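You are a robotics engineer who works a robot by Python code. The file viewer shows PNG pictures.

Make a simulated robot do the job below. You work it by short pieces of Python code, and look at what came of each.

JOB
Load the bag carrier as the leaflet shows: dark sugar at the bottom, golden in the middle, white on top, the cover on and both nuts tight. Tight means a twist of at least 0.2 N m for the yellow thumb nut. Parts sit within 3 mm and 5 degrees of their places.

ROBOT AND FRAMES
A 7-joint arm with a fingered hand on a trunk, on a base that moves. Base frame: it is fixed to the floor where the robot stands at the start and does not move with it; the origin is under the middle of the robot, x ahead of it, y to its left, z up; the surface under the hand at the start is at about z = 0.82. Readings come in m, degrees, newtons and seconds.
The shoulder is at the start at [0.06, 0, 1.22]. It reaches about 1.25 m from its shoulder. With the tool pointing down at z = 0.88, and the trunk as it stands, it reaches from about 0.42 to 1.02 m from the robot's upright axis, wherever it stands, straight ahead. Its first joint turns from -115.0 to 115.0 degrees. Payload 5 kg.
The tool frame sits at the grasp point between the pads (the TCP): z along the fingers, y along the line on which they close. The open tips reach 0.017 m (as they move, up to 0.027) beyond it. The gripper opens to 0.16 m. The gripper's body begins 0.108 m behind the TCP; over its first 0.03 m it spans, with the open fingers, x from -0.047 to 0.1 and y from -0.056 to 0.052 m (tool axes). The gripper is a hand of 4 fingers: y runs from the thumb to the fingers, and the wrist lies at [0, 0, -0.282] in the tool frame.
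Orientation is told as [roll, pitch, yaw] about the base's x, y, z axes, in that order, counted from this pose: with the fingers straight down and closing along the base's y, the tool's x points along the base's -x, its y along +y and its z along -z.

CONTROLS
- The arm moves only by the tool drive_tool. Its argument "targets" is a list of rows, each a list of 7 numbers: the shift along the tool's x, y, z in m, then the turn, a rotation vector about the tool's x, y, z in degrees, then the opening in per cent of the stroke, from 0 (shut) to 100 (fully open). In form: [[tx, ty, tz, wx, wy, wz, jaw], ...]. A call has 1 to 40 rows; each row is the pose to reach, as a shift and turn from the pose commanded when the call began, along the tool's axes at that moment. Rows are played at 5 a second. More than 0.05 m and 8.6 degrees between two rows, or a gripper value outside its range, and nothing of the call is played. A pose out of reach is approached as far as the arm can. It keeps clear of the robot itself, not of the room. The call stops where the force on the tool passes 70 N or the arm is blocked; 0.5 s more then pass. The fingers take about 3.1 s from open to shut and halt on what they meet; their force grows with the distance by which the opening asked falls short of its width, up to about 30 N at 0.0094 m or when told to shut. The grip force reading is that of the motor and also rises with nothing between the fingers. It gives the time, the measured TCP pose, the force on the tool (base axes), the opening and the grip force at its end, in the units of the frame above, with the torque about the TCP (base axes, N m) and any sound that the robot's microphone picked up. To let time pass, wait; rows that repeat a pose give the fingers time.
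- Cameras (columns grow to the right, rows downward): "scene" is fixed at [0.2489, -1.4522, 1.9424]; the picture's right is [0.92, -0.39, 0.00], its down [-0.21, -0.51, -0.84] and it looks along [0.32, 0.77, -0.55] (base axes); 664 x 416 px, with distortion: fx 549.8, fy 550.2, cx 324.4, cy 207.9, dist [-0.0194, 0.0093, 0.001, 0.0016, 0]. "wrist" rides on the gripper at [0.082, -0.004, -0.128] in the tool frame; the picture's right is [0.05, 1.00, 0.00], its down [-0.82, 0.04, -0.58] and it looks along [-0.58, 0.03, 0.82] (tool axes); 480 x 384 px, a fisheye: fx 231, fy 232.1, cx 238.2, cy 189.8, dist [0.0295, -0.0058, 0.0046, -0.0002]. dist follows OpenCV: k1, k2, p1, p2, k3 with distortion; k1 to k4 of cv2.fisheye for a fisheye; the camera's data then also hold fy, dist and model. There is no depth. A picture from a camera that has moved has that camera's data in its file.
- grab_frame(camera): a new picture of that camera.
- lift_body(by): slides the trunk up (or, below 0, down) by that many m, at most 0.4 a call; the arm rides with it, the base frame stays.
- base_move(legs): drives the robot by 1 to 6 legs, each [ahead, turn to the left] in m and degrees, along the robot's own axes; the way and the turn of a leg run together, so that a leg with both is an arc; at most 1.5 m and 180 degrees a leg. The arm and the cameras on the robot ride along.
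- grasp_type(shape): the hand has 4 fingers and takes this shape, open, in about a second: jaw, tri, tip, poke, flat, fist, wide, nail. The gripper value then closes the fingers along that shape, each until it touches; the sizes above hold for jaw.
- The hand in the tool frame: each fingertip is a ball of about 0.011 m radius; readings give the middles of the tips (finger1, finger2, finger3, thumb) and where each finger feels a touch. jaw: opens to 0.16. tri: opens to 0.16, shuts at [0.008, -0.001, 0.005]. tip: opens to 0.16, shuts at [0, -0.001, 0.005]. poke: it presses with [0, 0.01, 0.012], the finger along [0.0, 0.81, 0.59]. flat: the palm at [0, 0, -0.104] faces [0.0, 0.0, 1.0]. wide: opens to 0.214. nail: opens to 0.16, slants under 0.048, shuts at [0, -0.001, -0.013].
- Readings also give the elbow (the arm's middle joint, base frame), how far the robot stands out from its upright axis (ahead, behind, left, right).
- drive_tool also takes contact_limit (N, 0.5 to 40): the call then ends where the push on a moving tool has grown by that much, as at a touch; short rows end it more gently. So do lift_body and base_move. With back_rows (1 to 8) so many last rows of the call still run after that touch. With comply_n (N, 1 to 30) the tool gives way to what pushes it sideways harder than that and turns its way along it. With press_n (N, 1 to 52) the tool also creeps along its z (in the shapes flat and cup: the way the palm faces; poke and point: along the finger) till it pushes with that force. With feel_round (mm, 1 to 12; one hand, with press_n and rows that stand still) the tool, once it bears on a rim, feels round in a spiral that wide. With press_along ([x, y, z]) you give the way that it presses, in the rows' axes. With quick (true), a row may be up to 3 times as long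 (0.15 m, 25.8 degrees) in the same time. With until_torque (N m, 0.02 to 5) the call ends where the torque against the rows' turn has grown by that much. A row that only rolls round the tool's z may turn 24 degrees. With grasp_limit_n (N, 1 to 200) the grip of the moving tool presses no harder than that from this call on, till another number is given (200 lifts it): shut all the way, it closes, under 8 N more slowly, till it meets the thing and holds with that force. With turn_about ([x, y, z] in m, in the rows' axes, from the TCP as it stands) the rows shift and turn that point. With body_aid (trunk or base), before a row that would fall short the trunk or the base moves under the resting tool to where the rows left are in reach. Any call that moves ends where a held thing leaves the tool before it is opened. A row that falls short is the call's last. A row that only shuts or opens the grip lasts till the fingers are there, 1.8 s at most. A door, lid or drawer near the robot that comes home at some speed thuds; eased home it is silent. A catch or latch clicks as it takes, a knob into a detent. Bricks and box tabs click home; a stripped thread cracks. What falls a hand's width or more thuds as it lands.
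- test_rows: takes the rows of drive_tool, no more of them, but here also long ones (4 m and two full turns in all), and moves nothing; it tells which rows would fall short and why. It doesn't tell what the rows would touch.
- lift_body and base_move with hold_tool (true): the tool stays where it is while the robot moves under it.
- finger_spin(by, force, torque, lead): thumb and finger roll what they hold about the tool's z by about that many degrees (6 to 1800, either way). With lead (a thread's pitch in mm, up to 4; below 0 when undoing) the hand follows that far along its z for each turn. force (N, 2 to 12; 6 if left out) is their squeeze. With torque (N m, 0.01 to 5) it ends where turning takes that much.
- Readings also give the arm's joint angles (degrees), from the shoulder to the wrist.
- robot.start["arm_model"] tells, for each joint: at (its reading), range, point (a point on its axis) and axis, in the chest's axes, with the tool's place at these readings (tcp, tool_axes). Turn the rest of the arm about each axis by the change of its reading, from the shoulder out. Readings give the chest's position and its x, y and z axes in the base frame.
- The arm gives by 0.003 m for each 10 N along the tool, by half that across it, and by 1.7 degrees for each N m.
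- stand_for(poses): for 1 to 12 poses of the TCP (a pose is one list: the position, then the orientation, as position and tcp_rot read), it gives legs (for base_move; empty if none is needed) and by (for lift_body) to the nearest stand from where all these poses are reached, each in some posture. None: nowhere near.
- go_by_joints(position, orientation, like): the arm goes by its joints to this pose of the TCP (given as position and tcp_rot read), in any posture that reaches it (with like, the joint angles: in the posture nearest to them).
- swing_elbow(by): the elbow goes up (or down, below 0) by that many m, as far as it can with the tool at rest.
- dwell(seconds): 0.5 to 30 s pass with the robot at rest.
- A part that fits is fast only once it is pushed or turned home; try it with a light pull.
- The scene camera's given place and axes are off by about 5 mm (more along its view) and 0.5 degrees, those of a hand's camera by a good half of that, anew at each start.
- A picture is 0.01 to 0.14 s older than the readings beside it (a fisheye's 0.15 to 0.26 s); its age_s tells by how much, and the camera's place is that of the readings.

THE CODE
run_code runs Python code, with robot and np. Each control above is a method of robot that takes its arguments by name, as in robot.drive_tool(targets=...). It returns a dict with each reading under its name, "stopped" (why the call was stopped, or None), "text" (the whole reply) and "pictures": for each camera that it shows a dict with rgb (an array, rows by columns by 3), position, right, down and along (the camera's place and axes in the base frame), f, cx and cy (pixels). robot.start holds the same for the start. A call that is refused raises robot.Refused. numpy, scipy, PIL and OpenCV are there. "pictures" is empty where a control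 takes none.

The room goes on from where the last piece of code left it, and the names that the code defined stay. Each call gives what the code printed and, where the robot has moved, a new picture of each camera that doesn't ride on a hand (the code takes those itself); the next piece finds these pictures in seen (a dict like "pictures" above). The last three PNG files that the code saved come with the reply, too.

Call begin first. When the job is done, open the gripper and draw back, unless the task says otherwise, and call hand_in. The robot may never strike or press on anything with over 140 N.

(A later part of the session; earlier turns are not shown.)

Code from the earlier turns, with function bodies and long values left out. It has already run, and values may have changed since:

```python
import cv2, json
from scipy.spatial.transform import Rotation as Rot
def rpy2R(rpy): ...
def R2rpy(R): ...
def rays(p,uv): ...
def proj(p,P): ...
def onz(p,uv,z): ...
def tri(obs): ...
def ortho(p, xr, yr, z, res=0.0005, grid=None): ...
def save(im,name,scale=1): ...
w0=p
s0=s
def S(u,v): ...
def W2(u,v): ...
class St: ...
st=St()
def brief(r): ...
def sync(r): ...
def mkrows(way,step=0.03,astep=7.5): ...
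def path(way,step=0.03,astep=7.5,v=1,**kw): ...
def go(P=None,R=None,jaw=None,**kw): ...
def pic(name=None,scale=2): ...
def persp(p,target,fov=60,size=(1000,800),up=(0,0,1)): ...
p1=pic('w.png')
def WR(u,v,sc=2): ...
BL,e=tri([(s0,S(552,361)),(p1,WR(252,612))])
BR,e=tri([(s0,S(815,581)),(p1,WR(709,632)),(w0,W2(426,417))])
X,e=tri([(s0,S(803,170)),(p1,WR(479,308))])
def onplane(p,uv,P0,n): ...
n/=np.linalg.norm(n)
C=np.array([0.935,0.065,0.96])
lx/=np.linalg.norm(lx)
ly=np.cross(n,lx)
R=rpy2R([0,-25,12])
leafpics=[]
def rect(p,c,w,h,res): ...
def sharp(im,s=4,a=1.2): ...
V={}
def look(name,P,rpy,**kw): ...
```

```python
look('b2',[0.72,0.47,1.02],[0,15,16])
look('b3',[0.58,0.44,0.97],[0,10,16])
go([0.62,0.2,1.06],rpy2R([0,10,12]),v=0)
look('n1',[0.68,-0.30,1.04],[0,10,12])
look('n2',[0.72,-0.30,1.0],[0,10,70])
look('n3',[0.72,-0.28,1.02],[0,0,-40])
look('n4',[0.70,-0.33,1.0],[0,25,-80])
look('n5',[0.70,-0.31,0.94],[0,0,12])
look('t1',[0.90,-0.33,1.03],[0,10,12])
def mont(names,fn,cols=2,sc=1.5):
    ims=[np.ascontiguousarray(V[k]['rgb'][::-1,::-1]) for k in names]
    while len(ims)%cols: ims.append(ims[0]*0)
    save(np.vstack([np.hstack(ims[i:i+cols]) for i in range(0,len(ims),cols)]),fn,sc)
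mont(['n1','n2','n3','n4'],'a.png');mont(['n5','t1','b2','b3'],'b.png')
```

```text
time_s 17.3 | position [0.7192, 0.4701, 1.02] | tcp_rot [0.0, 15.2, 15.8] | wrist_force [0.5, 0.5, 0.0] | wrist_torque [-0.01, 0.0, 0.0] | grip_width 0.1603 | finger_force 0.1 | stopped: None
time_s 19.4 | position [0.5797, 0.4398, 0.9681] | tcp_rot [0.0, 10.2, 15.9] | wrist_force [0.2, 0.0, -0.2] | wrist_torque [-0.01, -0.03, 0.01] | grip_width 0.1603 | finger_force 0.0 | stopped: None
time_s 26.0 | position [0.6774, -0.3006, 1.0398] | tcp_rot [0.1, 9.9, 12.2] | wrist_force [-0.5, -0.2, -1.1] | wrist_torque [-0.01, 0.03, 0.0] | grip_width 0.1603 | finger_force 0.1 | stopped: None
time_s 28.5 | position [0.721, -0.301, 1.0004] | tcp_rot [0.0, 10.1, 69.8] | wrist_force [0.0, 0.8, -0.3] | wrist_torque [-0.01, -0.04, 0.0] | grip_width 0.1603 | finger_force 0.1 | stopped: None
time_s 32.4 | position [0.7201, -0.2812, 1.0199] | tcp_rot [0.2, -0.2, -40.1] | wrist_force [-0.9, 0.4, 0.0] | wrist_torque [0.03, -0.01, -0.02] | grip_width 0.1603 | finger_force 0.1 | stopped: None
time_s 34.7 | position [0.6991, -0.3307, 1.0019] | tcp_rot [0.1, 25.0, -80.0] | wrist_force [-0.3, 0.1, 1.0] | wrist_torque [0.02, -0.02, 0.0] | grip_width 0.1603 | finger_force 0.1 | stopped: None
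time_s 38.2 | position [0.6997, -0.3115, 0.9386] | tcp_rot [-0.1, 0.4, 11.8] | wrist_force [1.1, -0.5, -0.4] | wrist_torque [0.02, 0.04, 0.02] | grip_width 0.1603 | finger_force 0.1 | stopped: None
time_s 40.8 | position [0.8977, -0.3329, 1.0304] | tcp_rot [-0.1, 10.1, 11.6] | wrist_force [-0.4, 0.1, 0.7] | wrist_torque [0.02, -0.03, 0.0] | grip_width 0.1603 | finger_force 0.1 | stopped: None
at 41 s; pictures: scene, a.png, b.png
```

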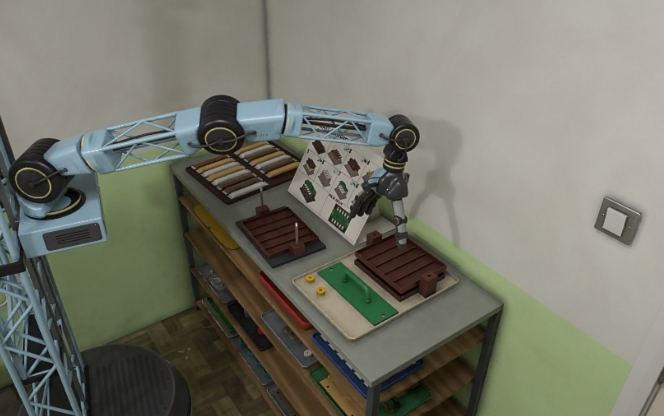

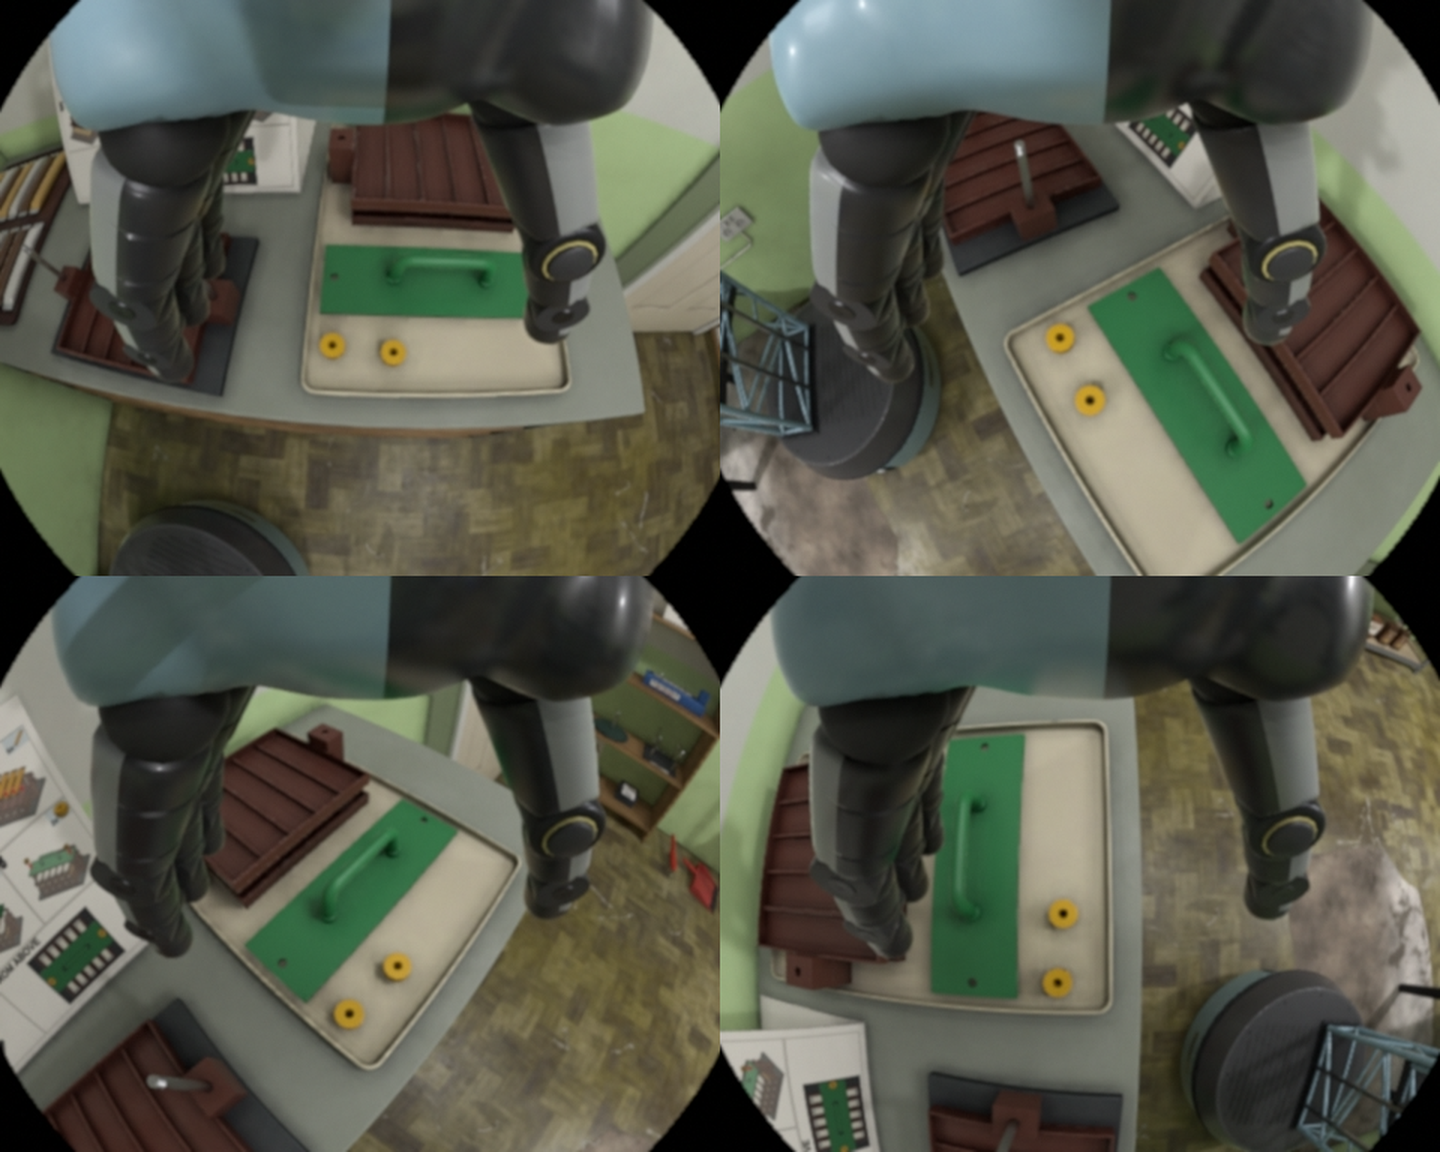

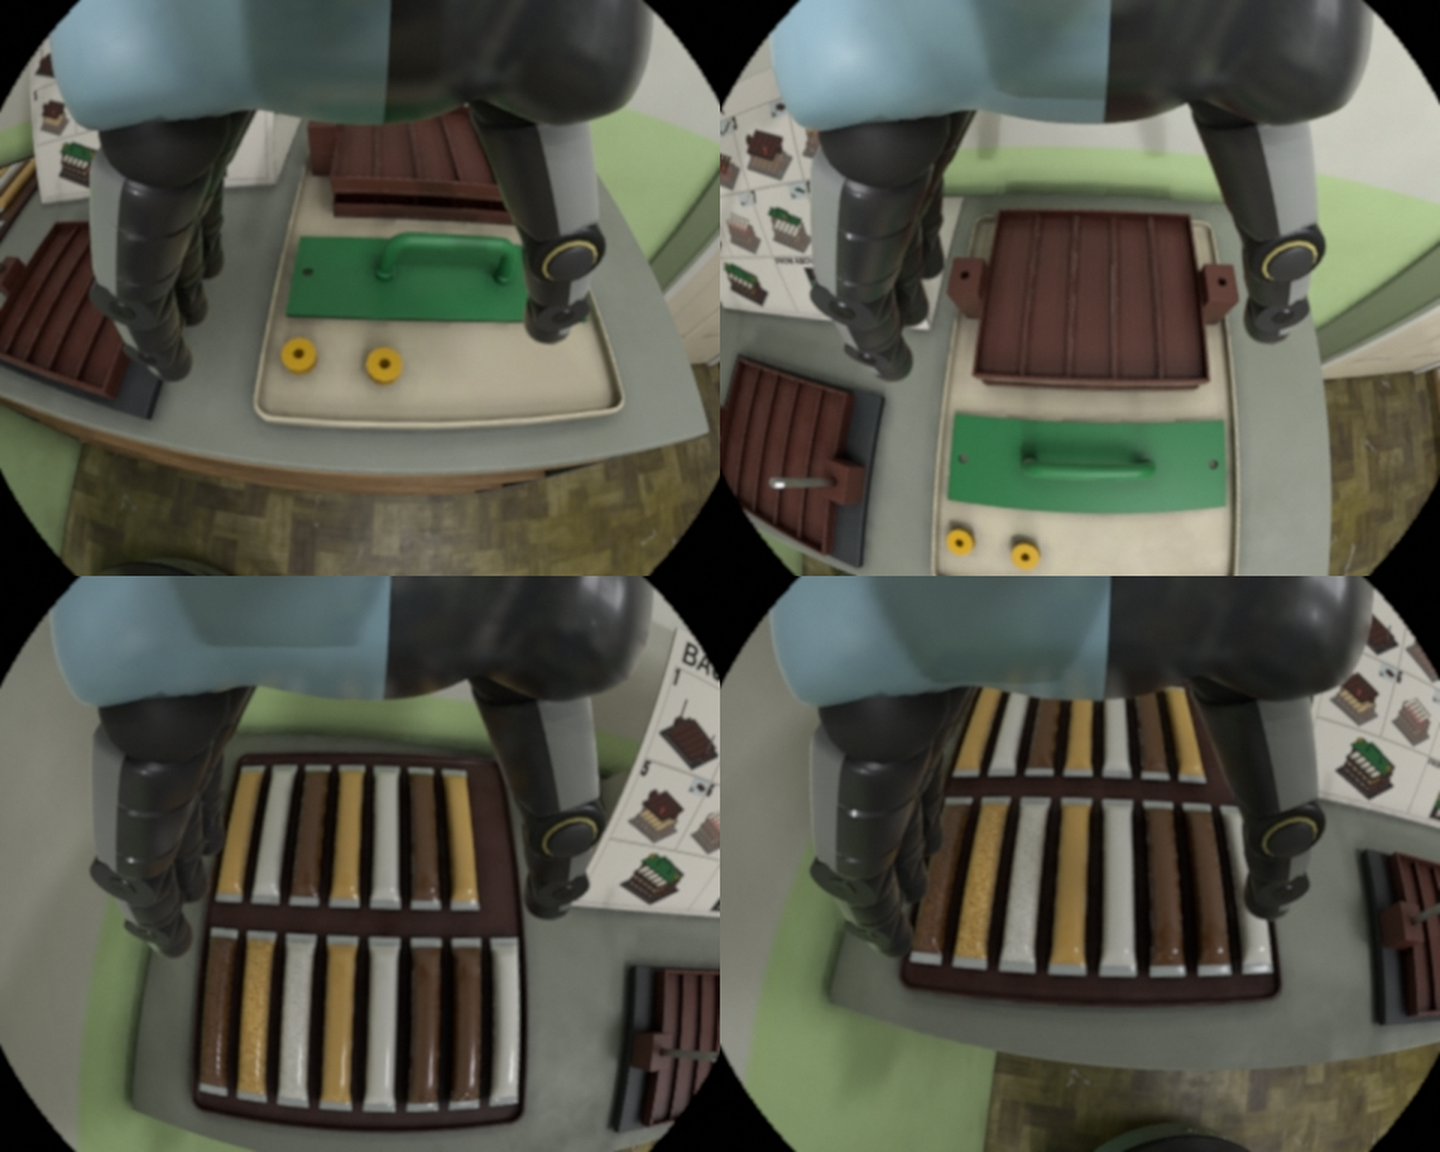

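```python
from scipy.optimize import least_squares
V['w0']=w0;w0['tcp']=np.array(robot.start['position']);w0['rot']=np.array(robot.start['tcp_rot'])
def MQ(u,v):
    u=u%720;v=v%576
    return WR(u,v,1.5)
def refine(p,uv,dark=True,rad=3.0,ch=1):
    g=p['rgb'].astype(float)[:,:,ch] if ch is not None else p['rgb'].astype(float).mean(2)
    d=cv2.GaussianBlur(g,(0,0),1.2)-cv2.GaussianBlur(g,(0,0),2.2)
    if dark:d=-d
    u,v=int(round(uv[0])),int(round(uv[1]));k=int(rad)
    w=d[v-k:v+k+1,u-k:u+k+1];j,i=np.unravel_index(w.argmax(),w.shape);u+=i-k;v+=j-k
    du=0.5*(d[v,u-1]-d[v,u+1])/(d[v,u-1]-2*d[v,u]+d[v,u+1]);dv=0.5*(d[v-1,u]-d[v+1,u])/(d[v-1,u]-2*d[v,u]+d[v+1,u])
    return np.array([u+du,v+dv])
raw={'nut1':{'n1':(332,345),'n2':(1060,338),'n3':(349,1014),'n4':(1057,983),'n5':(298,354),'t1':(960,542)},
'nut2':{'n1':(393,352),'n2':(1090,400),'n3':(397,966),'n4':(1063,913),'n5':(384,364),'t1':(1025,557)},
'ch1':{'n1':(335,275),'n2':(1132,295),'n3':(282,962),'n4':(972,982),'n5':(307,271),'t1':(963,458)},
'ch2':{'n2':(1269,503),'n3':(425,819),'n4':(985,745),'t1':(1213,464)},
'th1':{'n1':(340,137),'n4':(797,970),'t1':(964,274)},
'th2':{'n2':(1409,386),'n3':(324,738),'t1':(1222,282)}}
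obs=[]
for f,d in raw.items():
    for k,uv in d.items(): obs.append((f,k,refine(V[k],MQ(*uv),ch=0 if f[:2] in('nu','th') else 1)))
obs+= [('nut1','w0',refine(w0,W2(311,260),ch=0)),('nut2','w0',refine(w0,W2(254,269),ch=0)),('ch1','w0',refine(w0,W2(342,329))),('nut1','c1',refine(V['c1'],WR(776,515),ch=0)),('nut2','c1',refine(V['c1'],WR(829,516),ch=0))]
def corr(p,x):
    q=dict(p);M=np.stack([p['right'],p['down'],p['along']],1)
    q['position']=p['position']+M@x[:3];M2=M@Rot.from_rotvec(x[3:6]).as_matrix()
    q['right'],q['down'],q['along']=M2.T
    return q
fs=list(raw)
X0=[tri([(V[k],uv) for f,k,uv in obs if f==g])[0] for g in fs]
def res(x):
    o=[]
    for f,k,uv in obs:
        i=fs.index(f);o+=list(proj(corr(V[k],x),x[6+3*i:9+3*i])[0]-uv)
    return np.r_[o,x[:3]/0.01,x[3:6]/0.02]
x0=np.r_[np.zeros(6),np.ravel(X0)]
print(np.std(res(x0)))
sol=least_squares(res,x0,x_scale=0.001);print(np.std(res(sol.x)),sol.x[:3]*1000,np.degrees(sol.x[3:6]))
cov=np.linalg.inv(sol.jac.T@sol.jac)*np.var(res(sol.x));sd=np.sqrt(np.diag(cov));print(sd[:3]*1000,np.degrees(sd[3:6]))
for i,f in enumerate(fs):print(f,sol.x[6+3*i:9+3*i],sd[6+3*i:9+3*i]*1000)
for (f,k,uv),e in zip(obs,res(sol.x).reshape(-1,2)):print(f,k,e.round(1),end='; ')
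```

```text
1.1048849039622888
0.6667607435256512 [ -0.9029  -3.8779 -11.5881] [-1.1076  0.1456  0.52  ]
[1.0038 1.1882 1.6315] [0.1744 0.1509 0.1087]
nut1 [ 0.7103 -0.2575  0.8399] [0.4458 0.4313 1.7002]
nut2 [ 0.7191 -0.3218  0.8388] [0.4583 0.4425 1.7341]
ch1 [ 0.7916 -0.2354  0.8358] [0.6322 0.5358 1.822 ]
ch2 [ 0.8458 -0.4781  0.8351] [1.0235 1.1831 2.7917]
th1 [ 0.9575 -0.1986  0.8974] [1.8244 1.2476 3.0069]
th2 [ 1.0241 -0.4452  0.8773] [2.4696 1.2791 3.0178]
nut1 n1 [-0.6  1.3]; nut1 n2 [ 0.4 -0.4]; nut1 n3 [-0.4 -0.4]; nut1 n4 [0.3 0.2]; nut1 n5 [0.4 0. ]; nut1 t1 [-0.  -0.1]; nut2 n1 [-0.6  1.3]; nut2 n2 [ 0.3 -0.4]; nut2 n3 [-0.4 -0.8]; nut2 n4 [0.1 0.5]; nut2 n5 [0.9 0.2]; nut2 t1 [-0.5 -0.1]; ch1 n1 [-0.5  0.8]; ch1 n2 [ 0.4 -0.5]; ch1 n3 [-0.5 -1. ]; ch1 n4 [ 0.4 -0.1]; ch1 n5 [0.3 0.7]; ch1 t1 [-0.5 -0.2]; ch2 n2 [-1.3 -0.2]; ch2 n3 [-0.3 -0.5]; ch2 n4 [ 0.  -1.4]; ch2 t1 [-0.4 -0.6]; th1 n1 [-0.2 -0.1]; th1 n4 [-0.  -0.1]; th1 t1 [0.1 0.1]; th2 n2 [ 1.8 -0.8]; th2 n3 [-1.2  2. ]; th2 t1 [1.1 1.3]; nut1 w0 [ 0.4 -0.6]; nut2 w0 [ 0.1 -0.6]; ch1 w0 [ 0.5 -0. ]; nut1 c1 [-0.   0.1]; nut2 c1 [-0.1  0.2];
at 41 s; pictures: none, as the robot has not moved
```

```python
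for k,p in V.items():
    Rt=rpy2R(p['rot']);M=np.stack([p['right'],p['down'],p['along']],1)
    print(k,(Rt.T@(p['position']-p['tcp'])*1000).round(1),Rot.from_matrix(Rt.T@M).as_euler('xyz',degrees=True).round(2),p['age_s'])
def corr(p,x):
    q=dict(p);M=np.stack([p['right'],p['down'],p['along']],1)
    q['position']=p['position']+M@x[:3];M2=M@Rot.from_rotvec(x[3:6]).as_matrix()
    q['right'],q['down'],q['along']=M2.T
    if len(x)>6: q['f']=p['f']*(1+x[6]);q['fy']=p['fy']*(1+x[6])
    return q
ks=sorted(set(k for f,k,uv in obs))
def res2(x,fw=0.02):
    o=[]
    for f,k,uv in obs:
        i=fs.index(f);j=ks.index(k);q=corr(corr(V[k],x[:7]),x[25+6*j:31+6*j])
        o+=list((proj(q,x[7+3*i:10+3*i])[0]-uv)/0.25)
    pp=x[25:].reshape(-1,6)
    return np.r_[o,x[:3]/0.004,x[3:6]/0.006,x[6]/fw,pp[:,:3].ravel()/0.0008,pp[:,3:].ravel()/0.002]
for fw in (1e-5,0.02):
    sol=least_squares(res2,np.r_[np.zeros(7),np.ravel(X0),np.zeros(6*len(ks))],x_scale=0.001,args=(fw,))
    print(sol.cost*2,sol.x[:3]*1000,np.degrees(sol.x[3:6]),sol.x[6])
    for i,f in enumerate(fs):print(f,sol.x[7+3*i:10+3*i])
    for (f,k,uv),e in zip(obs,res2(sol.x,fw)[:2*len(obs)].reshape(-1,2)*0.25):print(f,k,e.round(1),end='; ')
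    print()
```

```text
c1 [  80.4   -2.7 -127.6] [-35.25  -0.01  87.01] 0.231
b1 [  81.8   -5.3 -128. ] [-35.3    0.13  86.91] 0.221
b2 [  80.5   -3.6 -127.5] [-35.36   0.    87.  ] 0.209
b3 [  81.3   -4.2 -128.1] [-35.37  -0.03  87.13] 0.213
n1 [  83.1   -3.3 -127.8] [-35.12  -0.08  87.18] 0.226
n2 [  80.5   -4.1 -128.2] [-35.37  -0.01  86.96] 0.231
n3 [  80.6   -3.7 -128.4] [-35.25   0.07  87.2 ] 0.205
n4 [  80.8   -4.1 -127.4] [-35.19  -0.03  87.09] 0.21
n5 [  80.6   -3.3 -129.6] [-35.44   0.04  86.94] 0.216
t1 [  79.4   -2.8 -127. ] [-35.22  -0.1   86.88] 0.201
w0 [  81.2   -3.9 -126.5] [-35.31  -0.14  87.15] 0.206
236.51321953216427 [ -3.4252  -0.1706 -13.1615] [-0.6539  0.4415  0.7118] -3.474172311244711e-08
nut1 [ 0.7099 -0.2581  0.8432]
nut2 [ 0.7187 -0.3223  0.8416]
ch1 [ 0.7913 -0.236   0.8383]
ch2 [ 0.8463 -0.4806  0.8327]
th1 [ 0.9572 -0.2001  0.9008]
th2 [ 1.0258 -0.4471  0.8757]
nut1 n1 [-0.   0.2]; nut1 n2 [0.2 0.1]; nut1 n3 [0.  0.3]; nut1 n4 [0.1 0.1]; nut1 n5 [-0.1 -0.3]; nut1 t1 [0.2 0.1]; nut2 n1 [-0.1  0.1]; nut2 n2 [0.1 0.1]; nut2 n3 [ 0.3 -0.1]; nut2 n4 [-0.   0.6]; nut2 n5 [ 0.4 -0.1]; nut2 t1 [-0.  0.]; ch1 n1 [-0.  -0.2]; ch1 n2 [0.1 0.3]; ch1 n3 [-0.3 -0.7]; ch1 n4 [ 0.2 -0.1]; ch1 n5 [-0.2  0.4]; ch1 t1 [-0.5 -0.2]; ch2 n2 [-1.3 -0.2]; ch2 n3 [ 0.3 -0.7]; ch2 n4 [-0.2 -0.7]; ch2 t1 [-0.3 -0.7]; th1 n1 [ 0.1 -0. ]; th1 n4 [ 0.1 -0. ]; th1 t1 [-0.1 -0.1]; th2 n2 [ 1.1 -0.6]; th2 n3 [-0.4  1.4]; th2 t1 [0.7 0.7]; nut1 w0 [-0.  -0.1]; nut2 w0 [-0.2 -0.2]; ch1 w0 [0.2 0.4]; nut1 c1 [-0. -0.]; nut2 c1 [-0.1  0.1]; 
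232.83224246684412 [ -3.7569   0.4008 -10.7985] [-0.666   0.5172  0.682 ] -0.010493492610757089
nut1 [ 0.7098 -0.2582  0.8447]
nut2 [ 0.7186 -0.3224  0.8433]
ch1 [ 0.7911 -0.236   0.8396]
ch2 [ 0.8465 -0.4809  0.834 ]
th1 [ 0.9573 -0.1999  0.9026]
th2 [ 1.0259 -0.4471  0.8778]
nut1 n1 [-0.   0.2]; nut1 n2 [0.2 0.1]; nut1 n3 [0.  0.3]; nut1 n4 [0.1 0. ]; nut1 n5 [-0.  -0.3]; nut1 t1 [0.1 0.2]; nut2 n1 [-0.1  0.1]; nut2 n2 [0.1 0.1]; nut2 n3 [ 0.2 -0. ]; nut2 n4 [-0.   0.6]; nut2 n5 [ 0.3 -0.1]; nut2 t1 [ 0.1 -0. ]; ch1 n1 [-0.  -0.2]; ch1 n2 [0.  0.3]; ch1 n3 [-0.3 -0.7]; ch1 n4 [ 0.2 -0.1]; ch1 n5 [-0.2  0.5]; ch1 t1 [-0.6 -0.2]; ch2 n2 [-1.3 -0.2]; ch2 n3 [ 0.4 -0.7]; ch2 n4 [-0.2 -0.7]; ch2 t1 [-0.2 -0.7]; th1 n1 [ 0.1 -0. ]; th1 n4 [0. 0.]; th1 t1 [-0. -0.]; th2 n2 [ 1.2 -0.5]; th2 n3 [-0.5  1.4]; th2 t1 [0.6 0.7]; nut1 w0 [-0.1 -0.1]; nut2 w0 [-0.2 -0.2]; ch1 w0 [0.2 0.3]; nut1 c1 [-0.1 -0.1]; nut2 c1 [0.  0.1];
at 41 s; pictures: none, as the robot has not moved
```

```python
def crop(p,uv,h=16,sc=5,marks=()):
    M=np.array([[sc,0,h*sc-uv[0]*sc],[0,sc,h*sc-uv[1]*sc]])
    c=cv2.warpAffine(p['rgb'],M,(2*h*sc,2*h*sc),flags=cv2.INTER_CUBIC)
    for m in marks: cv2.circle(c,(int(round(m[0]*sc+M[0,2])),int(round(m[1]*sc+M[1,2]))),2,(0,255,255),-1)
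    return c
def tile(cs,cols):
    cs=list(cs)
    while len(cs)%cols: cs.append(cs[0]*0)
    return np.vstack([np.hstack(cs[i:i+cols]) for i in range(0,len(cs),cols)])
cs=[]
for f,k,uv in obs:
    c=crop(V[k],uv,marks=[uv]);cv2.putText(c,f+' '+k,(2,12),0,0.45,(255,255,255),1);cs.append(c)
save(tile(cs,7),'a.png')
```

```text
at 41 s; pictures: a.png
```

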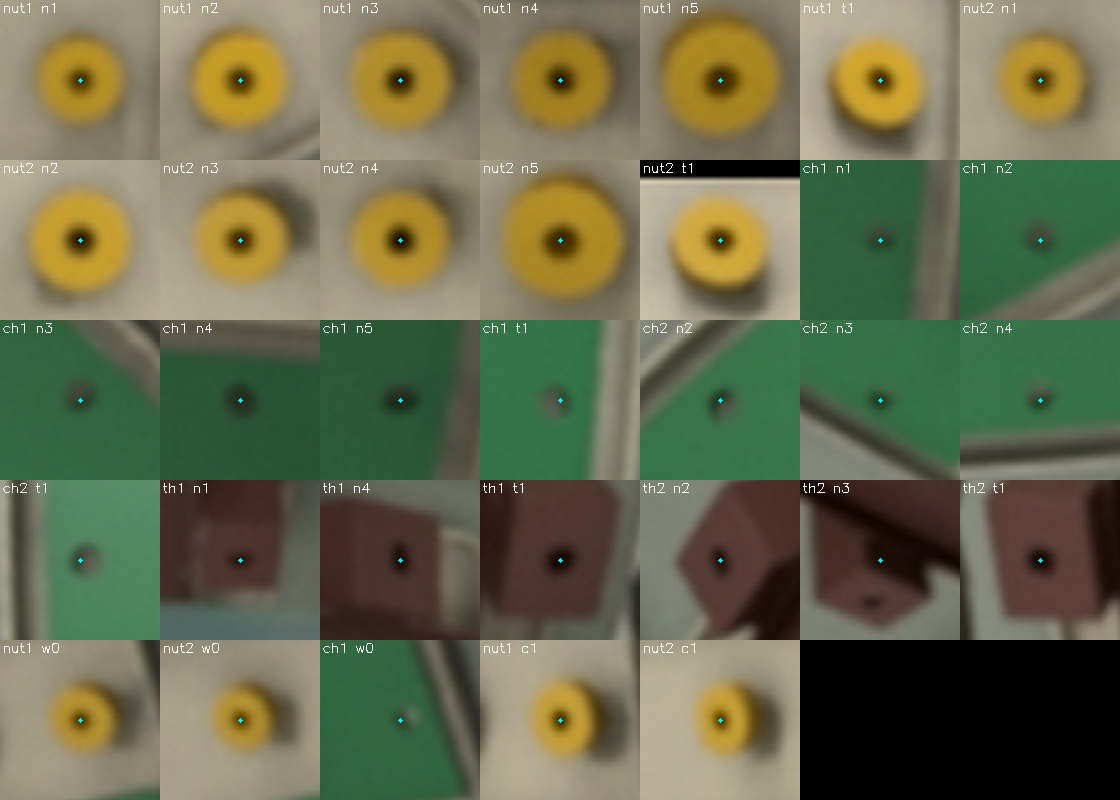

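```python
L=[([0.86,-0.36,1.02],[0,0,-30]),([0.84,-0.38,1.0],[0,0,-75]),([0.80,-0.34,1.0],[0,10,-110]),([0.76,-0.33,0.96],[0,20,-60]),([0.72,-0.30,0.95],[0,25,0]),([0.68,-0.31,0.93],[0,-15,12]),([0.74,-0.32,0.96],[15,0,30]),([0.80,-0.36,1.0],[0,5,60]),([0.82,-0.36,1.02],[0,10,100]),([0.78,-0.33,1.0],[0,20,130]),([0.78,-0.33,1.05],[0,0,90]),([0.78,-0.33,1.12],[0,0,12]),([0.88,-0.35,0.99],[0,-10,12]),([0.80,-0.36,0.99],[-15,0,12])]
for i,(P,rp) in enumerate(L):
    look('k%d'%i,P,rp)
```

```text
time_s 42.9 | position [0.8605, -0.3602, 1.02] | tcp_rot [0.0, 0.0, -30.0] | wrist_force [0.2, 0.7, -0.4] | wrist_torque [-0.03, 0.0, 0.0] | grip_width 0.1603 | finger_force 0.0 | stopped: None
time_s 45.0 | position [0.8384, -0.3812, 0.9991] | tcp_rot [0.0, 0.1, -75.2] | wrist_force [-0.4, -0.4, 0.3] | wrist_torque [-0.01, 0.02, 0.06] | grip_width 0.1603 | finger_force 0.0 | stopped: None
time_s 47.0 | position [0.7987, -0.3404, 0.9994] | tcp_rot [0.1, 10.0, -110.2] | wrist_force [0.2, 0.9, -0.8] | wrist_torque [0.0, -0.01, -0.02] | grip_width 0.1603 | finger_force 0.1 | stopped: None
time_s 49.4 | position [0.7597, -0.3309, 0.9587] | tcp_rot [0.1, 19.7, -60.0] | wrist_force [0.4, 0.2, -0.1] | wrist_torque [-0.04, 0.02, 0.0] | grip_width 0.1603 | finger_force 0.1 | stopped: None
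time_s 52.2 | position [0.7184, -0.3018, 0.9506] | tcp_rot [0.0, 24.9, -0.2] | wrist_force [0.2, 0.3, -0.2] | wrist_torque [-0.01, -0.02, 0.03] | grip_width 0.1603 | finger_force 0.1 | stopped: None
time_s 54.4 | position [0.6802, -0.3109, 0.9315] | tcp_rot [0.2, -15.1, 11.6] | wrist_force [0.0, -0.1, -0.2] | wrist_torque [0.01, -0.01, -0.01] | grip_width 0.1603 | finger_force 0.1 | stopped: None
time_s 56.3 | position [0.7385, -0.3195, 0.9601] | tcp_rot [14.9, -0.1, 29.9] | wrist_force [-0.4, 0.3, 0.1] | wrist_torque [0.01, 0.01, 0.0] | grip_width 0.1603 | finger_force 0.0 | stopped: None
time_s 58.2 | position [0.7979, -0.3576, 0.9984] | tcp_rot [0.1, 4.8, 59.9] | wrist_force [0.1, 0.0, 0.0] | wrist_torque [0.01, 0.0, 0.01] | grip_width 0.1603 | finger_force 0.0 | stopped: None
time_s 60.8 | position [0.8187, -0.3613, 1.0185] | tcp_rot [-0.1, 9.7, 97.8] | wrist_force [-0.4, 0.6, 0.6] | wrist_torque [-0.03, 0.0, 0.01] | grip_width 0.1603 | finger_force 0.1 | stopped: None
time_s 61.7 | position [0.818, -0.3622, 1.0192] | tcp_rot [-0.2, 9.8, 98.2] | wrist_force [-0.4, -0.5, 0.0] | wrist_torque [0.01, -0.04, 0.0] | grip_width 0.1603 | finger_force 0.1 | stopped: None
time_s 63.2 | position [0.7788, -0.3321, 1.0502] | tcp_rot [0.1, 0.4, 90.1] | wrist_force [0.6, -0.8, 0.0] | wrist_torque [0.03, 0.0, 0.0] | grip_width 0.1603 | finger_force 0.1 | stopped: None
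time_s 66.4 | position [0.7803, -0.3294, 1.1196] | tcp_rot [-0.3, 0.0, 11.9] | wrist_force [-0.3, 0.0, 0.0] | wrist_torque [-0.01, -0.01, 0.0] | grip_width 0.1603 | finger_force 0.0 | stopped: None
time_s 68.5 | position [0.8772, -0.3506, 0.992] | tcp_rot [-0.3, -9.7, 12.0] | wrist_force [0.9, -0.2, 0.5] | wrist_torque [-0.02, 0.03, 0.01] | grip_width 0.1603 | finger_force 0.1 | stopped: None
time_s 70.1 | position [0.7994, -0.36, 0.9922] | tcp_rot [-15.1, -0.3, 12.0] | wrist_force [0.0, 0.6, 0.2] | wrist_torque [-0.01, 0.0, -0.03] | grip_width 0.1603 | finger_force 0.1 | stopped: None
at 70 s; pictures: scene
```

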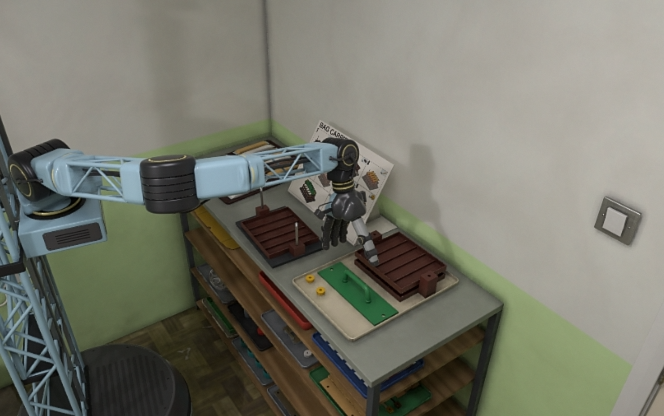

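```python
print(st.last['elbow'],st.last['joint angles'])
def blob(d,uv,rad=4):
    u,v=int(round(uv[0])),int(round(uv[1]));k=int(rad)
    if not(k+3<u<479-k-3 and k+3<v<383-k-3): return None,0
    w=d[v-k:v+k+1,u-k:u+k+1];j,i=np.unravel_index(w.argmax(),w.shape)
    if i in(0,2*k) or j in (0,2*k): return None,0
    u+=i-k;v+=j-k
    du=0.5*(d[v,u-1]-d[v,u+1])/(d[v,u-1]-2*d[v,u]+d[v,u+1]);dv=0.5*(d[v-1,u]-d[v+1,u])/(d[v-1,u]-2*d[v,u]+d[v+1,u])
    return np.array([u+du,v+dv]),d[v,u]
def dog(g,a=1.3,b=2.4): return cv2.GaussianBlur(g,(0,0),a)-cv2.GaussianBlur(g,(0,0),b)
def fmap(p,kind):
    f=p['rgb'].astype(float)
    if kind=='ch': return dog(f[:,:,0]-f[:,:,1])
    return -dog(f[:,:,0])
F0={'nut1':[0.710,-0.258,0.842],'nut2':[0.7187,-0.3223,0.842],'ch1':[0.7913,-0.236,0.836],'ch2':[0.846,-0.480,0.836],'th1':[0.9572,-0.2001,0.897],'th2':[1.014,-0.444,0.897]}
xc=np.r_[np.array([-2,-1,-6])/1000,np.radians([-0.6,0.3,0.5])]
obs=[];cs=[]
for k,p in V.items():
    if k[0]=='b':continue
    for f,X in F0.items():
        uv0=proj(corr(p,xc),X)[0]
        uv,s=blob(fmap(p,f[:2]),uv0,5)
        if uv is None or s<{'nu':8,'ch':2.0,'th':3}[f[:2]]: continue
        obs.append((f,k,uv));c=crop(p,uv,12,4,marks=[uv]);cv2.putText(c,'%d %s %s'%(len(obs)-1,f,k),(1,10),0,0.35,(255,255,255),1);cs.append(c)
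save(tile(cs,14),'a.png')
```

```text
[0.3412, -0.3986, 1.3393] [60.0, 75.4, 77.0, 82.6, -89.0, 81.2, -79.9]
at 70 s; pictures: a.png
```

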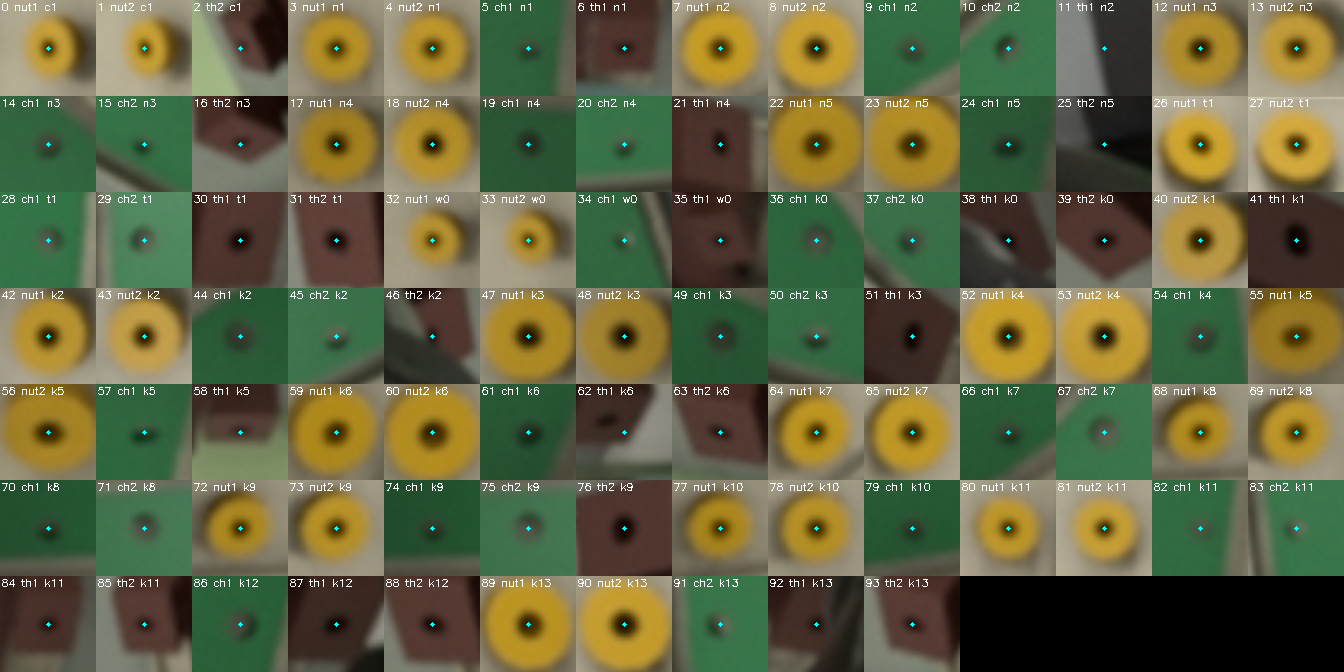

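```python
bad={2,11,25,35,38,46,58,62,92,16}
ob=[o for i,o in enumerate(obs) if i not in bad]
ks=sorted(set(k for f,k,uv in ob));fs=list(F0);X0=[F0[f] for f in fs]
def res2(x,fw=0.02):
    o=[];Q={k:corr(corr(V[k],x[:7]),x[25+6*j:31+6*j]) for j,k in enumerate(ks)}
    for f,k,uv in ob:
        i=fs.index(f)
        o+=list((proj(Q[k],x[7+3*i:10+3*i])[0]-uv)/(0.5 if f[0]=='c' else 0.15))
    pp=x[25:].reshape(-1,6)
    return np.r_[o,x[:3]/0.005,x[3:6]/0.008,x[6]/fw,pp[:,:3].ravel()/0.0007,pp[:,3:].ravel()/0.002]
sols=[]
for fw in (1e-5,0.02):
    sol=least_squares(res2,np.r_[np.zeros(7),np.ravel(X0),np.zeros(6*len(ks))],x_scale=0.001,args=(fw,));sols.append(sol)
    sd=np.sqrt(np.diag(np.linalg.inv(sol.jac.T@sol.jac)))
    print(sol.cost*2,len(ob)*2,sol.x[:3]*1000,np.degrees(sol.x[3:6]),sol.x[6]);print(' sd',sd[:3]*1000,np.degrees(sd[3:6]),sd[6])
    for i,f in enumerate(fs):print(f,sol.x[7+3*i:10+3*i],sd[7+3*i:10+3*i]*1000)
    pp=sol.x[25:].reshape(-1,6);print(pp[:,:3].std(0)*1000,np.degrees(pp[:,3:].std(0)))
for k,q in zip(ks,pp):print(k,(q[:3]*1000).round(1),np.degrees(q[3:]).round(2))
```

```text
66.60629335837216 168 [ 2.6859  0.8624 -6.5612] [-0.1266 -0.3938  0.1808] 2.4985605341808733e-08
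 sd [0.5719 0.7099 1.0149] [0.0912 0.0983 0.1063] 9.99995489004222e-06
nut1 [ 0.7104 -0.2579  0.8392] [0.3241 0.3382 1.1377]
nut2 [ 0.7191 -0.3215  0.8389] [0.2949 0.2905 1.1497]
ch1 [ 0.7922 -0.235   0.8277] [0.3811 0.4199 1.2967]
ch2 [ 0.8463 -0.4771  0.8284] [0.538  0.6235 1.5832]
th1 [ 0.9569 -0.1987  0.893 ] [0.7278 0.6419 1.36  ]
th2 [ 1.0115 -0.4401  0.8923] [0.9204 0.6381 1.4308]
[0.3107 0.529  0.3765] [0.066  0.0399 0.0328]
65.92853692015615 168 [ 2.7831  0.8228 -7.3684] [-0.1266 -0.4117  0.1806] 0.002719431273712881
 sd [0.586  0.713  1.4108] [0.0913 0.1008 0.1064] 0.003300700425407955
nut1 [ 0.7104 -0.2579  0.8391] [0.328  0.3385 1.1408]
nut2 [ 0.7191 -0.3215  0.8388] [0.2968 0.291  1.1531]
ch1 [ 0.7922 -0.235   0.8277] [0.3819 0.4225 1.2976]
ch2 [ 0.8463 -0.477   0.8284] [0.5402 0.6336 1.5831]
th1 [ 0.9568 -0.1988  0.893 ] [0.7381 0.6506 1.3651]
th2 [ 1.0113 -0.4401  0.8923] [0.9513 0.645  1.4314]
[0.3043 0.5225 0.3548] [0.0673 0.0389 0.0323]
c1 [-0.1 -0.2 -0. ] [ 0.03 -0.    0.01]
k0 [-0.   0.5  0.2] [-0.1  0.   0. ]
k1 [ 0.3  0.8 -0.2] [-0.05  0.    0.08]
k10 [-0.1 -0.   0. ] [ 0.   -0.02 -0.01]
k11 [0.1 0.2 0.5] [-0.03  0.03  0.06]
k12 [-0.1 -0.9  0.2] [0.11 0.   0.04]
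k13 [0.3 0.1 0. ] [-0.04  0.06 -0.04]
k2 [-0.1  0.  -0. ] [-0.01 -0.02  0.02]
k3 [-0.7  0.4 -0.3] [-0.   -0.08 -0.03]
k4 [ 0.4  0.  -1.1] [ 0.01  0.06 -0.02]
k5 [ 0.1 -0.6  0.2] [0.05 0.   0.01]
k6 [0.7 0.1 0.3] [-0.05 -0.    0.  ]
k7 [-0.3  0.2  0.1] [-0.03 -0.04 -0.  ]
k8 [-0.4  0.2 -0.1] [-0.03 -0.06 -0.  ]
k9 [ 0.1  0.1 -0.2] [-0.    0.03 -0.04]
n1 [-0.4  1.4  0.7] [-0.18 -0.07 -0.  ]
n2 [ 0.1 -0.4 -0.1] [0.07 0.01 0.02]
n3 [-0.4 -0.8 -0.1] [ 0.11 -0.04 -0.03]
n4 [ 0.1  0.2 -0.3] [-0.05  0.04 -0.07]
n5 [ 0.  -0.7  0.3] [ 0.08 -0.01 -0.02]
t1 [ 0.1 -0.4 -0.5] [0.07 0.   0.  ]
w0 [ 0.3 -0.1  0.1] [0.02 0.06 0.03]
at 70 s; pictures: none, as the robot has not moved
```

```python
XC=sols[0].x[:6].copy();FE={f:sols[0].x[7+3*i:10+3*i].copy() for i,f in enumerate(fs)}
for k in V: V[k]=corr(V[k],XC)
def pic(name=None,scale=2):
    p=corr(robot.grab_frame(camera='wrist')['pictures']['wrist'],XC)
    if name: save(np.ascontiguousarray(p['rgb'][::-1,::-1]),name,scale)
    return p
go([0.68,-0.25,1.08],rpy2R([0,0,12]))
r=robot.swing_elbow(by=0.3);print(r['text'])
look('c2',[0.68,-0.01,1.03],[0,10,9])
look('c3',[0.60,-0.01,1.0],[0,-10,9])
look('c4',[0.68,0.0,1.02],[0,15,-70])
look('c5',[0.68,0.0,1.02],[0,15,80])
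look('c6',[0.74,0.0,1.02],[0,20,9])
look('c7',[0.66,-0.01,0.92],[0,0,9])
mont(['c2','c3','c4','c5'],'a.png');mont(['c6','c7'],'b.png')
```

```text
time_s 71.9 | position [0.6825, -0.2465, 1.0799] | tcp_rot [-0.6, -0.3, 12.1] | wrist_force [-1.0, 0.1, 0.1] | wrist_torque [0.01, 0.03, 0.03] | grip_width 0.1603 | finger_force 0.2 | stopped: None
time_s: 75.8
position: [0.6826, -0.2467, 1.0797]
tcp_rot: [-0.4, -0.2, 12.0]
wrist_force: [0.2, 0.3, 0.5]
wrist_torque: [-0.01, -0.01, 0.02]
grip_width: 0.1603
finger_force: 0.1
shape: jaw
fingertips: [[0.03, 0.0901, 0.0056], [-0.0004, 0.0898, 0.0059], [-0.0303, 0.0911, 0.0058], [-0.0004, -0.0919, 0.0039]]
joint angles: [33.1, 31.3, 15.5, 100.2, -10.9, 49.6, -114.9]
elbow: [0.3109, -0.1543, 1.6269]
out of reach, approached as far as the arm can: row 1
trunk travel left (down, up): [-0.575, 0.415]
robot x, y, heading: [-0.0005, 0.0024, -0.1]
stands out: [0.743, 0.31, 0.35, 0.356]
chest position: [0.0006, -0.0002, 1.2204]
chest axes: [[1.0, 0.0, 0.0], [0.0, 1.0, 0.0002], [0.0, -0.0002, 1.0]]
time_s 78.5 | position [0.6776, -0.0118, 1.0307] | tcp_rot [0.5, 10.1, 8.9] | wrist_force [1.1, 0.3, -0.1] | wrist_torque [-0.04, -0.01, 0.02] | grip_width 0.1603 | finger_force 0.0 | stopped: None
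time_s 80.0 | position [0.5969, -0.0077, 1.0] | tcp_rot [0.4, -9.6, 8.8] | wrist_force [0.2, 0.3, 1.0] | wrist_torque [0.0, -0.01, 0.03] | grip_width 0.1603 | finger_force 0.0 | stopped: None
time_s 83.1 | position [0.6778, -0.0001, 1.0199] | tcp_rot [-0.2, 15.2, -70.2] | wrist_force [-0.1, 0.1, -0.1] | wrist_torque [-0.01, 0.01, 0.02] | grip_width 0.1603 | finger_force 0.1 | stopped: None
time_s 87.9 | position [0.6778, -0.0017, 1.0211] | tcp_rot [0.8, 14.6, 79.9] | wrist_force [0.3, -0.5, -0.1] | wrist_torque [-0.03, -0.03, -0.01] | grip_width 0.1603 | finger_force 0.0 | stopped: None
time_s 90.8 | position [0.737, -0.0023, 1.023] | tcp_rot [0.3, 20.5, 8.9] | wrist_force [0.0, 0.2, 0.1] | wrist_torque [-0.03, 0.0, 0.02] | grip_width 0.1603 | finger_force 0.1 | stopped: None
time_s 92.7 | position [0.6603, -0.0104, 0.9189] | tcp_rot [0.0, 0.0, 9.3] | wrist_force [0.0, 0.1, 0.8] | wrist_torque [-0.01, -0.01, -0.01] | grip_width 0.1603 | finger_force 0.1 | stopped: None
at 93 s; pictures: scene, a.png, b.png
```

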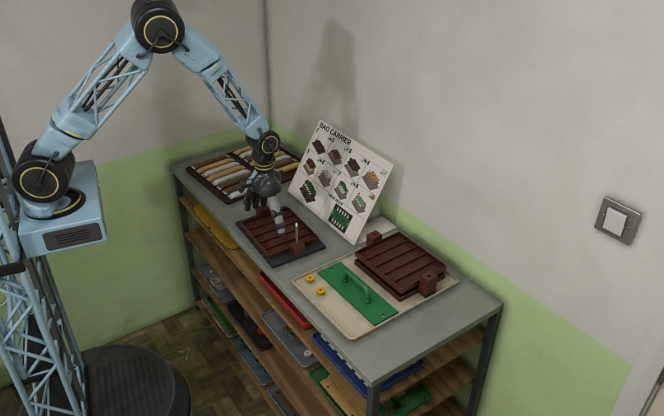

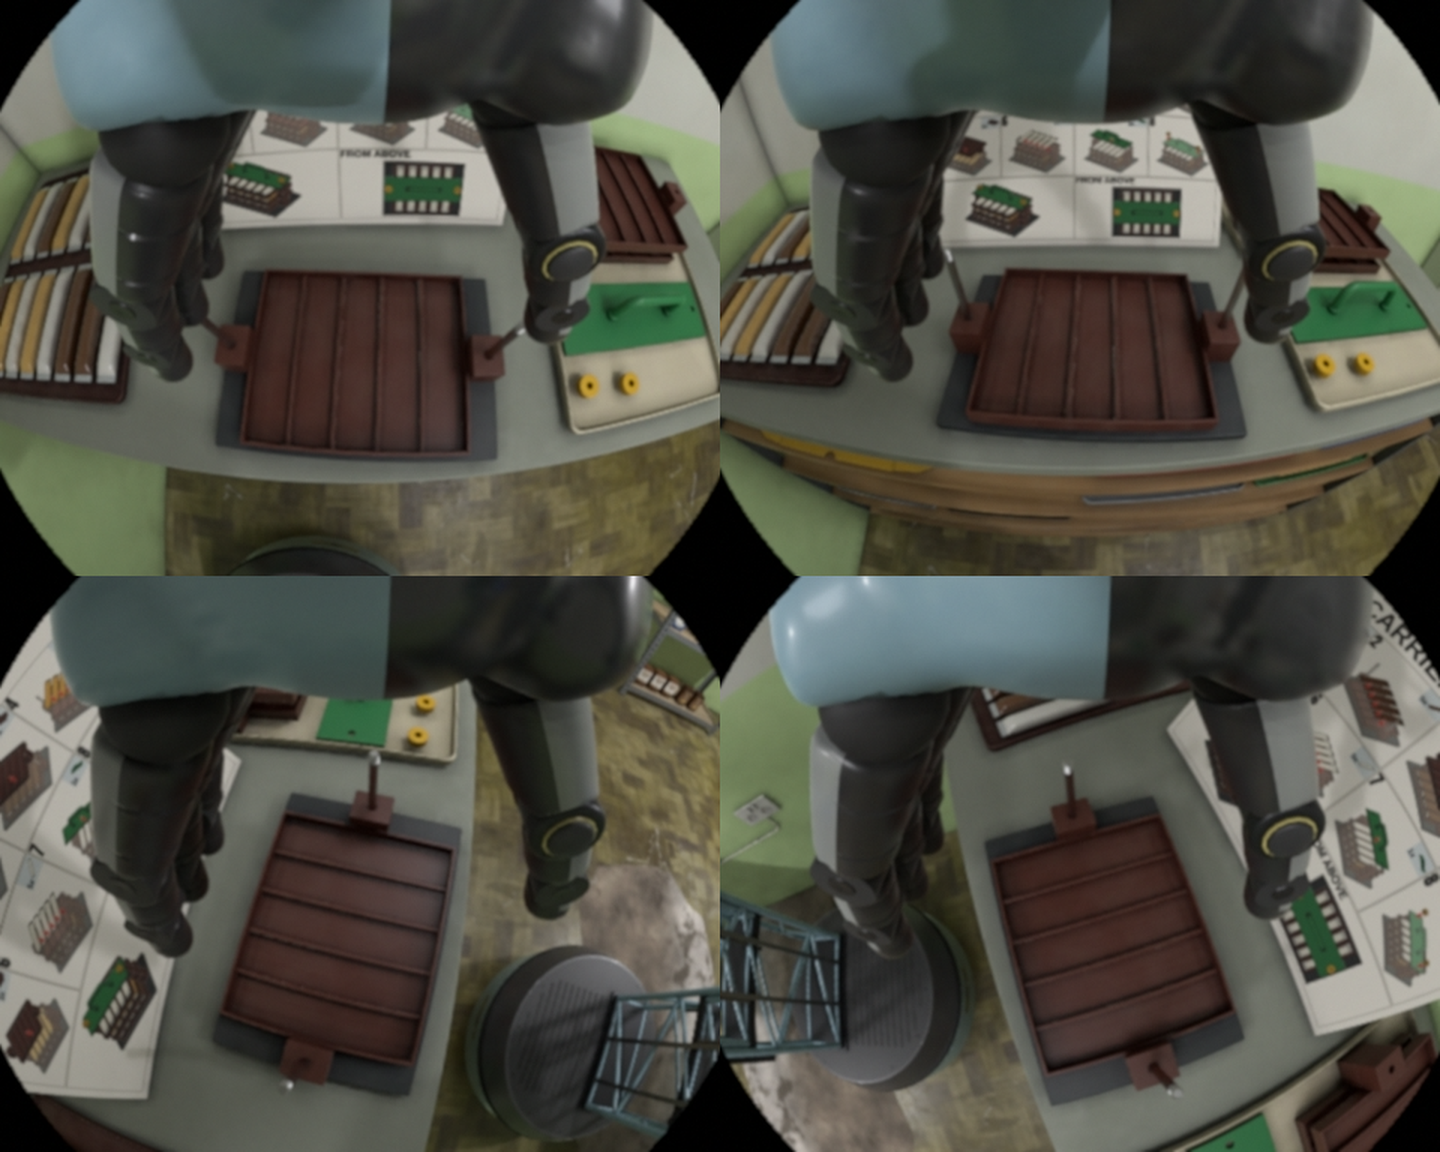

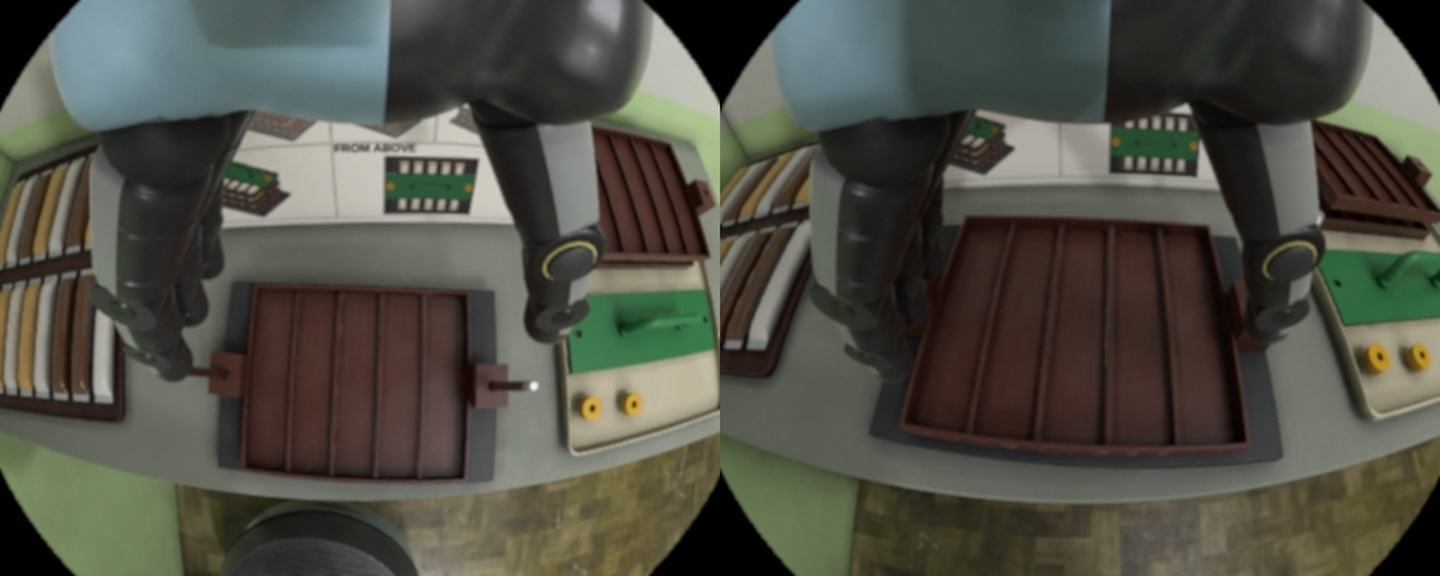

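```python
def blend(r,g=0.4):
    P=np.array(r['position']);R=rpy2R(r['tcp_rot'])
    st.P=st.P+g*(P-st.P);st.R=st.R@Rot.from_rotvec(g*Rot.from_matrix(st.R.T@R).as_rotvec()).as_matrix()
def path(way,step=0.03,astep=7.5,v=1,g=0.35,**kw):
    rows,P,R,j=mkrows(way,step,astep)
    r=robot.drive_tool(targets=rows,**kw)
    st.jaw=j;st.last=r
    if r['stopped'] or 'press_n' in kw or 'comply_n' in kw or np.linalg.norm(np.array(r['position'])-P)>0.008: sync(r)
    else:
        st.P,st.R=P,R
        if g: blend(r,g)
    if v==1: brief(r)
    if v==2: print(r['text'])
    return r
go([0.66,-0.01,1.03],rpy2R([0,0,9]))
def frame(c,yaw):
    a=np.radians(yaw);return np.array([c[0],c[1],0.]),np.array([np.cos(a),np.sin(a),0]),np.array([-np.sin(a),np.cos(a),0])
def orthoF(p,F,z,hu=0.12,hv=0.16,res=0.0004,grid=0.02,gain=1.0,lines=False):
    c,eu,ev=F
    us=np.arange(hu,-hu,-res);vs=np.arange(hv,-hv,-res)
    U,Vv=np.meshgrid(us,vs,indexing='ij')
    P=c+U.ravel()[:,None]*eu+Vv.ravel()[:,None]*ev;P[:,2]=z
    uv=proj(p,P).astype(np.float32)
    im=cv2.remap(p['rgb'],uv[:,0].reshape(U.shape),uv[:,1].reshape(U.shape),cv2.INTER_CUBIC)
    if gain!=1: im=np.clip(im*gain,0,255).astype(np.uint8)
    if grid:
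        for x in np.arange(-np.floor(hu/grid)*grid,hu,grid):
            r=int(round((hu-x)/res));cv2.line(im,(0,r),(8,r),(0,255,255),1);cv2.putText(im,'%d'%round(x*1000),(10,r+4),0,0.35,(0,255,255),1)
        for y in np.arange(-np.floor(hv/grid)*grid,hv,grid):
            cc=int(round((hv-y)/res));cv2.line(im,(cc,0),(cc,8),(0,255,255),1);cv2.putText(im,'%d'%round(y*1000),(cc-12,20),0,0.35,(0,255,255),1)
    return im
pts={'rodR':{'c2':(520,332),'c4':(374,757),'c5':(1177,1093),'c6':(533,385),'c1':None},'rodL':{'c3':(949,256),'c4':(286,1087),'c5':(1067,770)},
'NL':{'c2':(241,445),'c3':(966,416),'c4':(413,1064),'c5':(993,856),'c6':(242,471),'c7':(901,428)},
'NR':{'c2':(469,451),'c3':(1217,425),'c4':(455,847),'c5':(1047,1073),'c6':(467,479),'c7':(1249,444)},
'FL':{'c2':(266,270),'c3':(1005,269),'c4':(220,1019),'c5':(1161,815),'c6':(253,283),'c7':(966,216)},
'FR':{'c2':(462,276),'c3':(1187,274),'c4':(286,813),'c5':(1232,1016),'c6':(469,292),'c7':(1209,226)}}
for f,d in pts.items():
    X,e=tri([(V[k],MQ(*uv)) for k,uv in d.items() if uv]);FE[f]=X;print(f,X,np.abs(e).max())
cc=(FE['NL']+FE['NR']+FE['FL']+FE['FR'])/4;d=(FE['NL']+FE['FL']-FE['NR']-FE['FR'])/2;print(cc,np.linalg.norm(d),np.degrees(np.arctan2(-d[0],d[1])))
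d2=(FE['FR']+FE['FL']-FE['NR']-FE['NL'])/2;print(np.linalg.norm(d2),np.degrees(np.arctan2(d2[1],d2[0])))
d=FE['rodL']-FE['rodR'];print((FE['rodL']+FE['rodR'])/2,np.linalg.norm(d),np.degrees(np.arctan2(-d[0],d[1])))
FC=frame(cc,8.8)
save(tile([orthoF(V[k],FC,0.84,gain=1.6,res=0.0005) for k in ['c2','c6','c4','c5']],2),'a.png')
```

```text
time_s 93.9 | position [0.6578, -0.0127, 1.0277] | tcp_rot [0.0, -0.1, 9.3] | wrist_force [-0.9, -0.4, -0.1] | wrist_torque [-0.01, 0.02, 0.04] | grip_width 0.1603 | finger_force 0.0 | stopped: None
rodR [ 0.7209 -0.1267  0.9392] 1.9
rodL [0.6815 0.1236 0.9417] 1.2
NL [0.5913 0.0937 0.8465] 2.9
NR [ 0.6265 -0.1215  0.8446] 1.8
FL [0.7774 0.1247 0.844 ] 3.7
FR [ 0.8076 -0.0929  0.8486] 2.9
[0.7007 0.001  0.8459] 0.21884632508093166 8.573950805796704
0.18601233271352868 9.22012114883167
[ 0.7012 -0.0015  0.9405] 0.25338300476428566 8.933244905905472
at 94 s; pictures: scene, a.png
```

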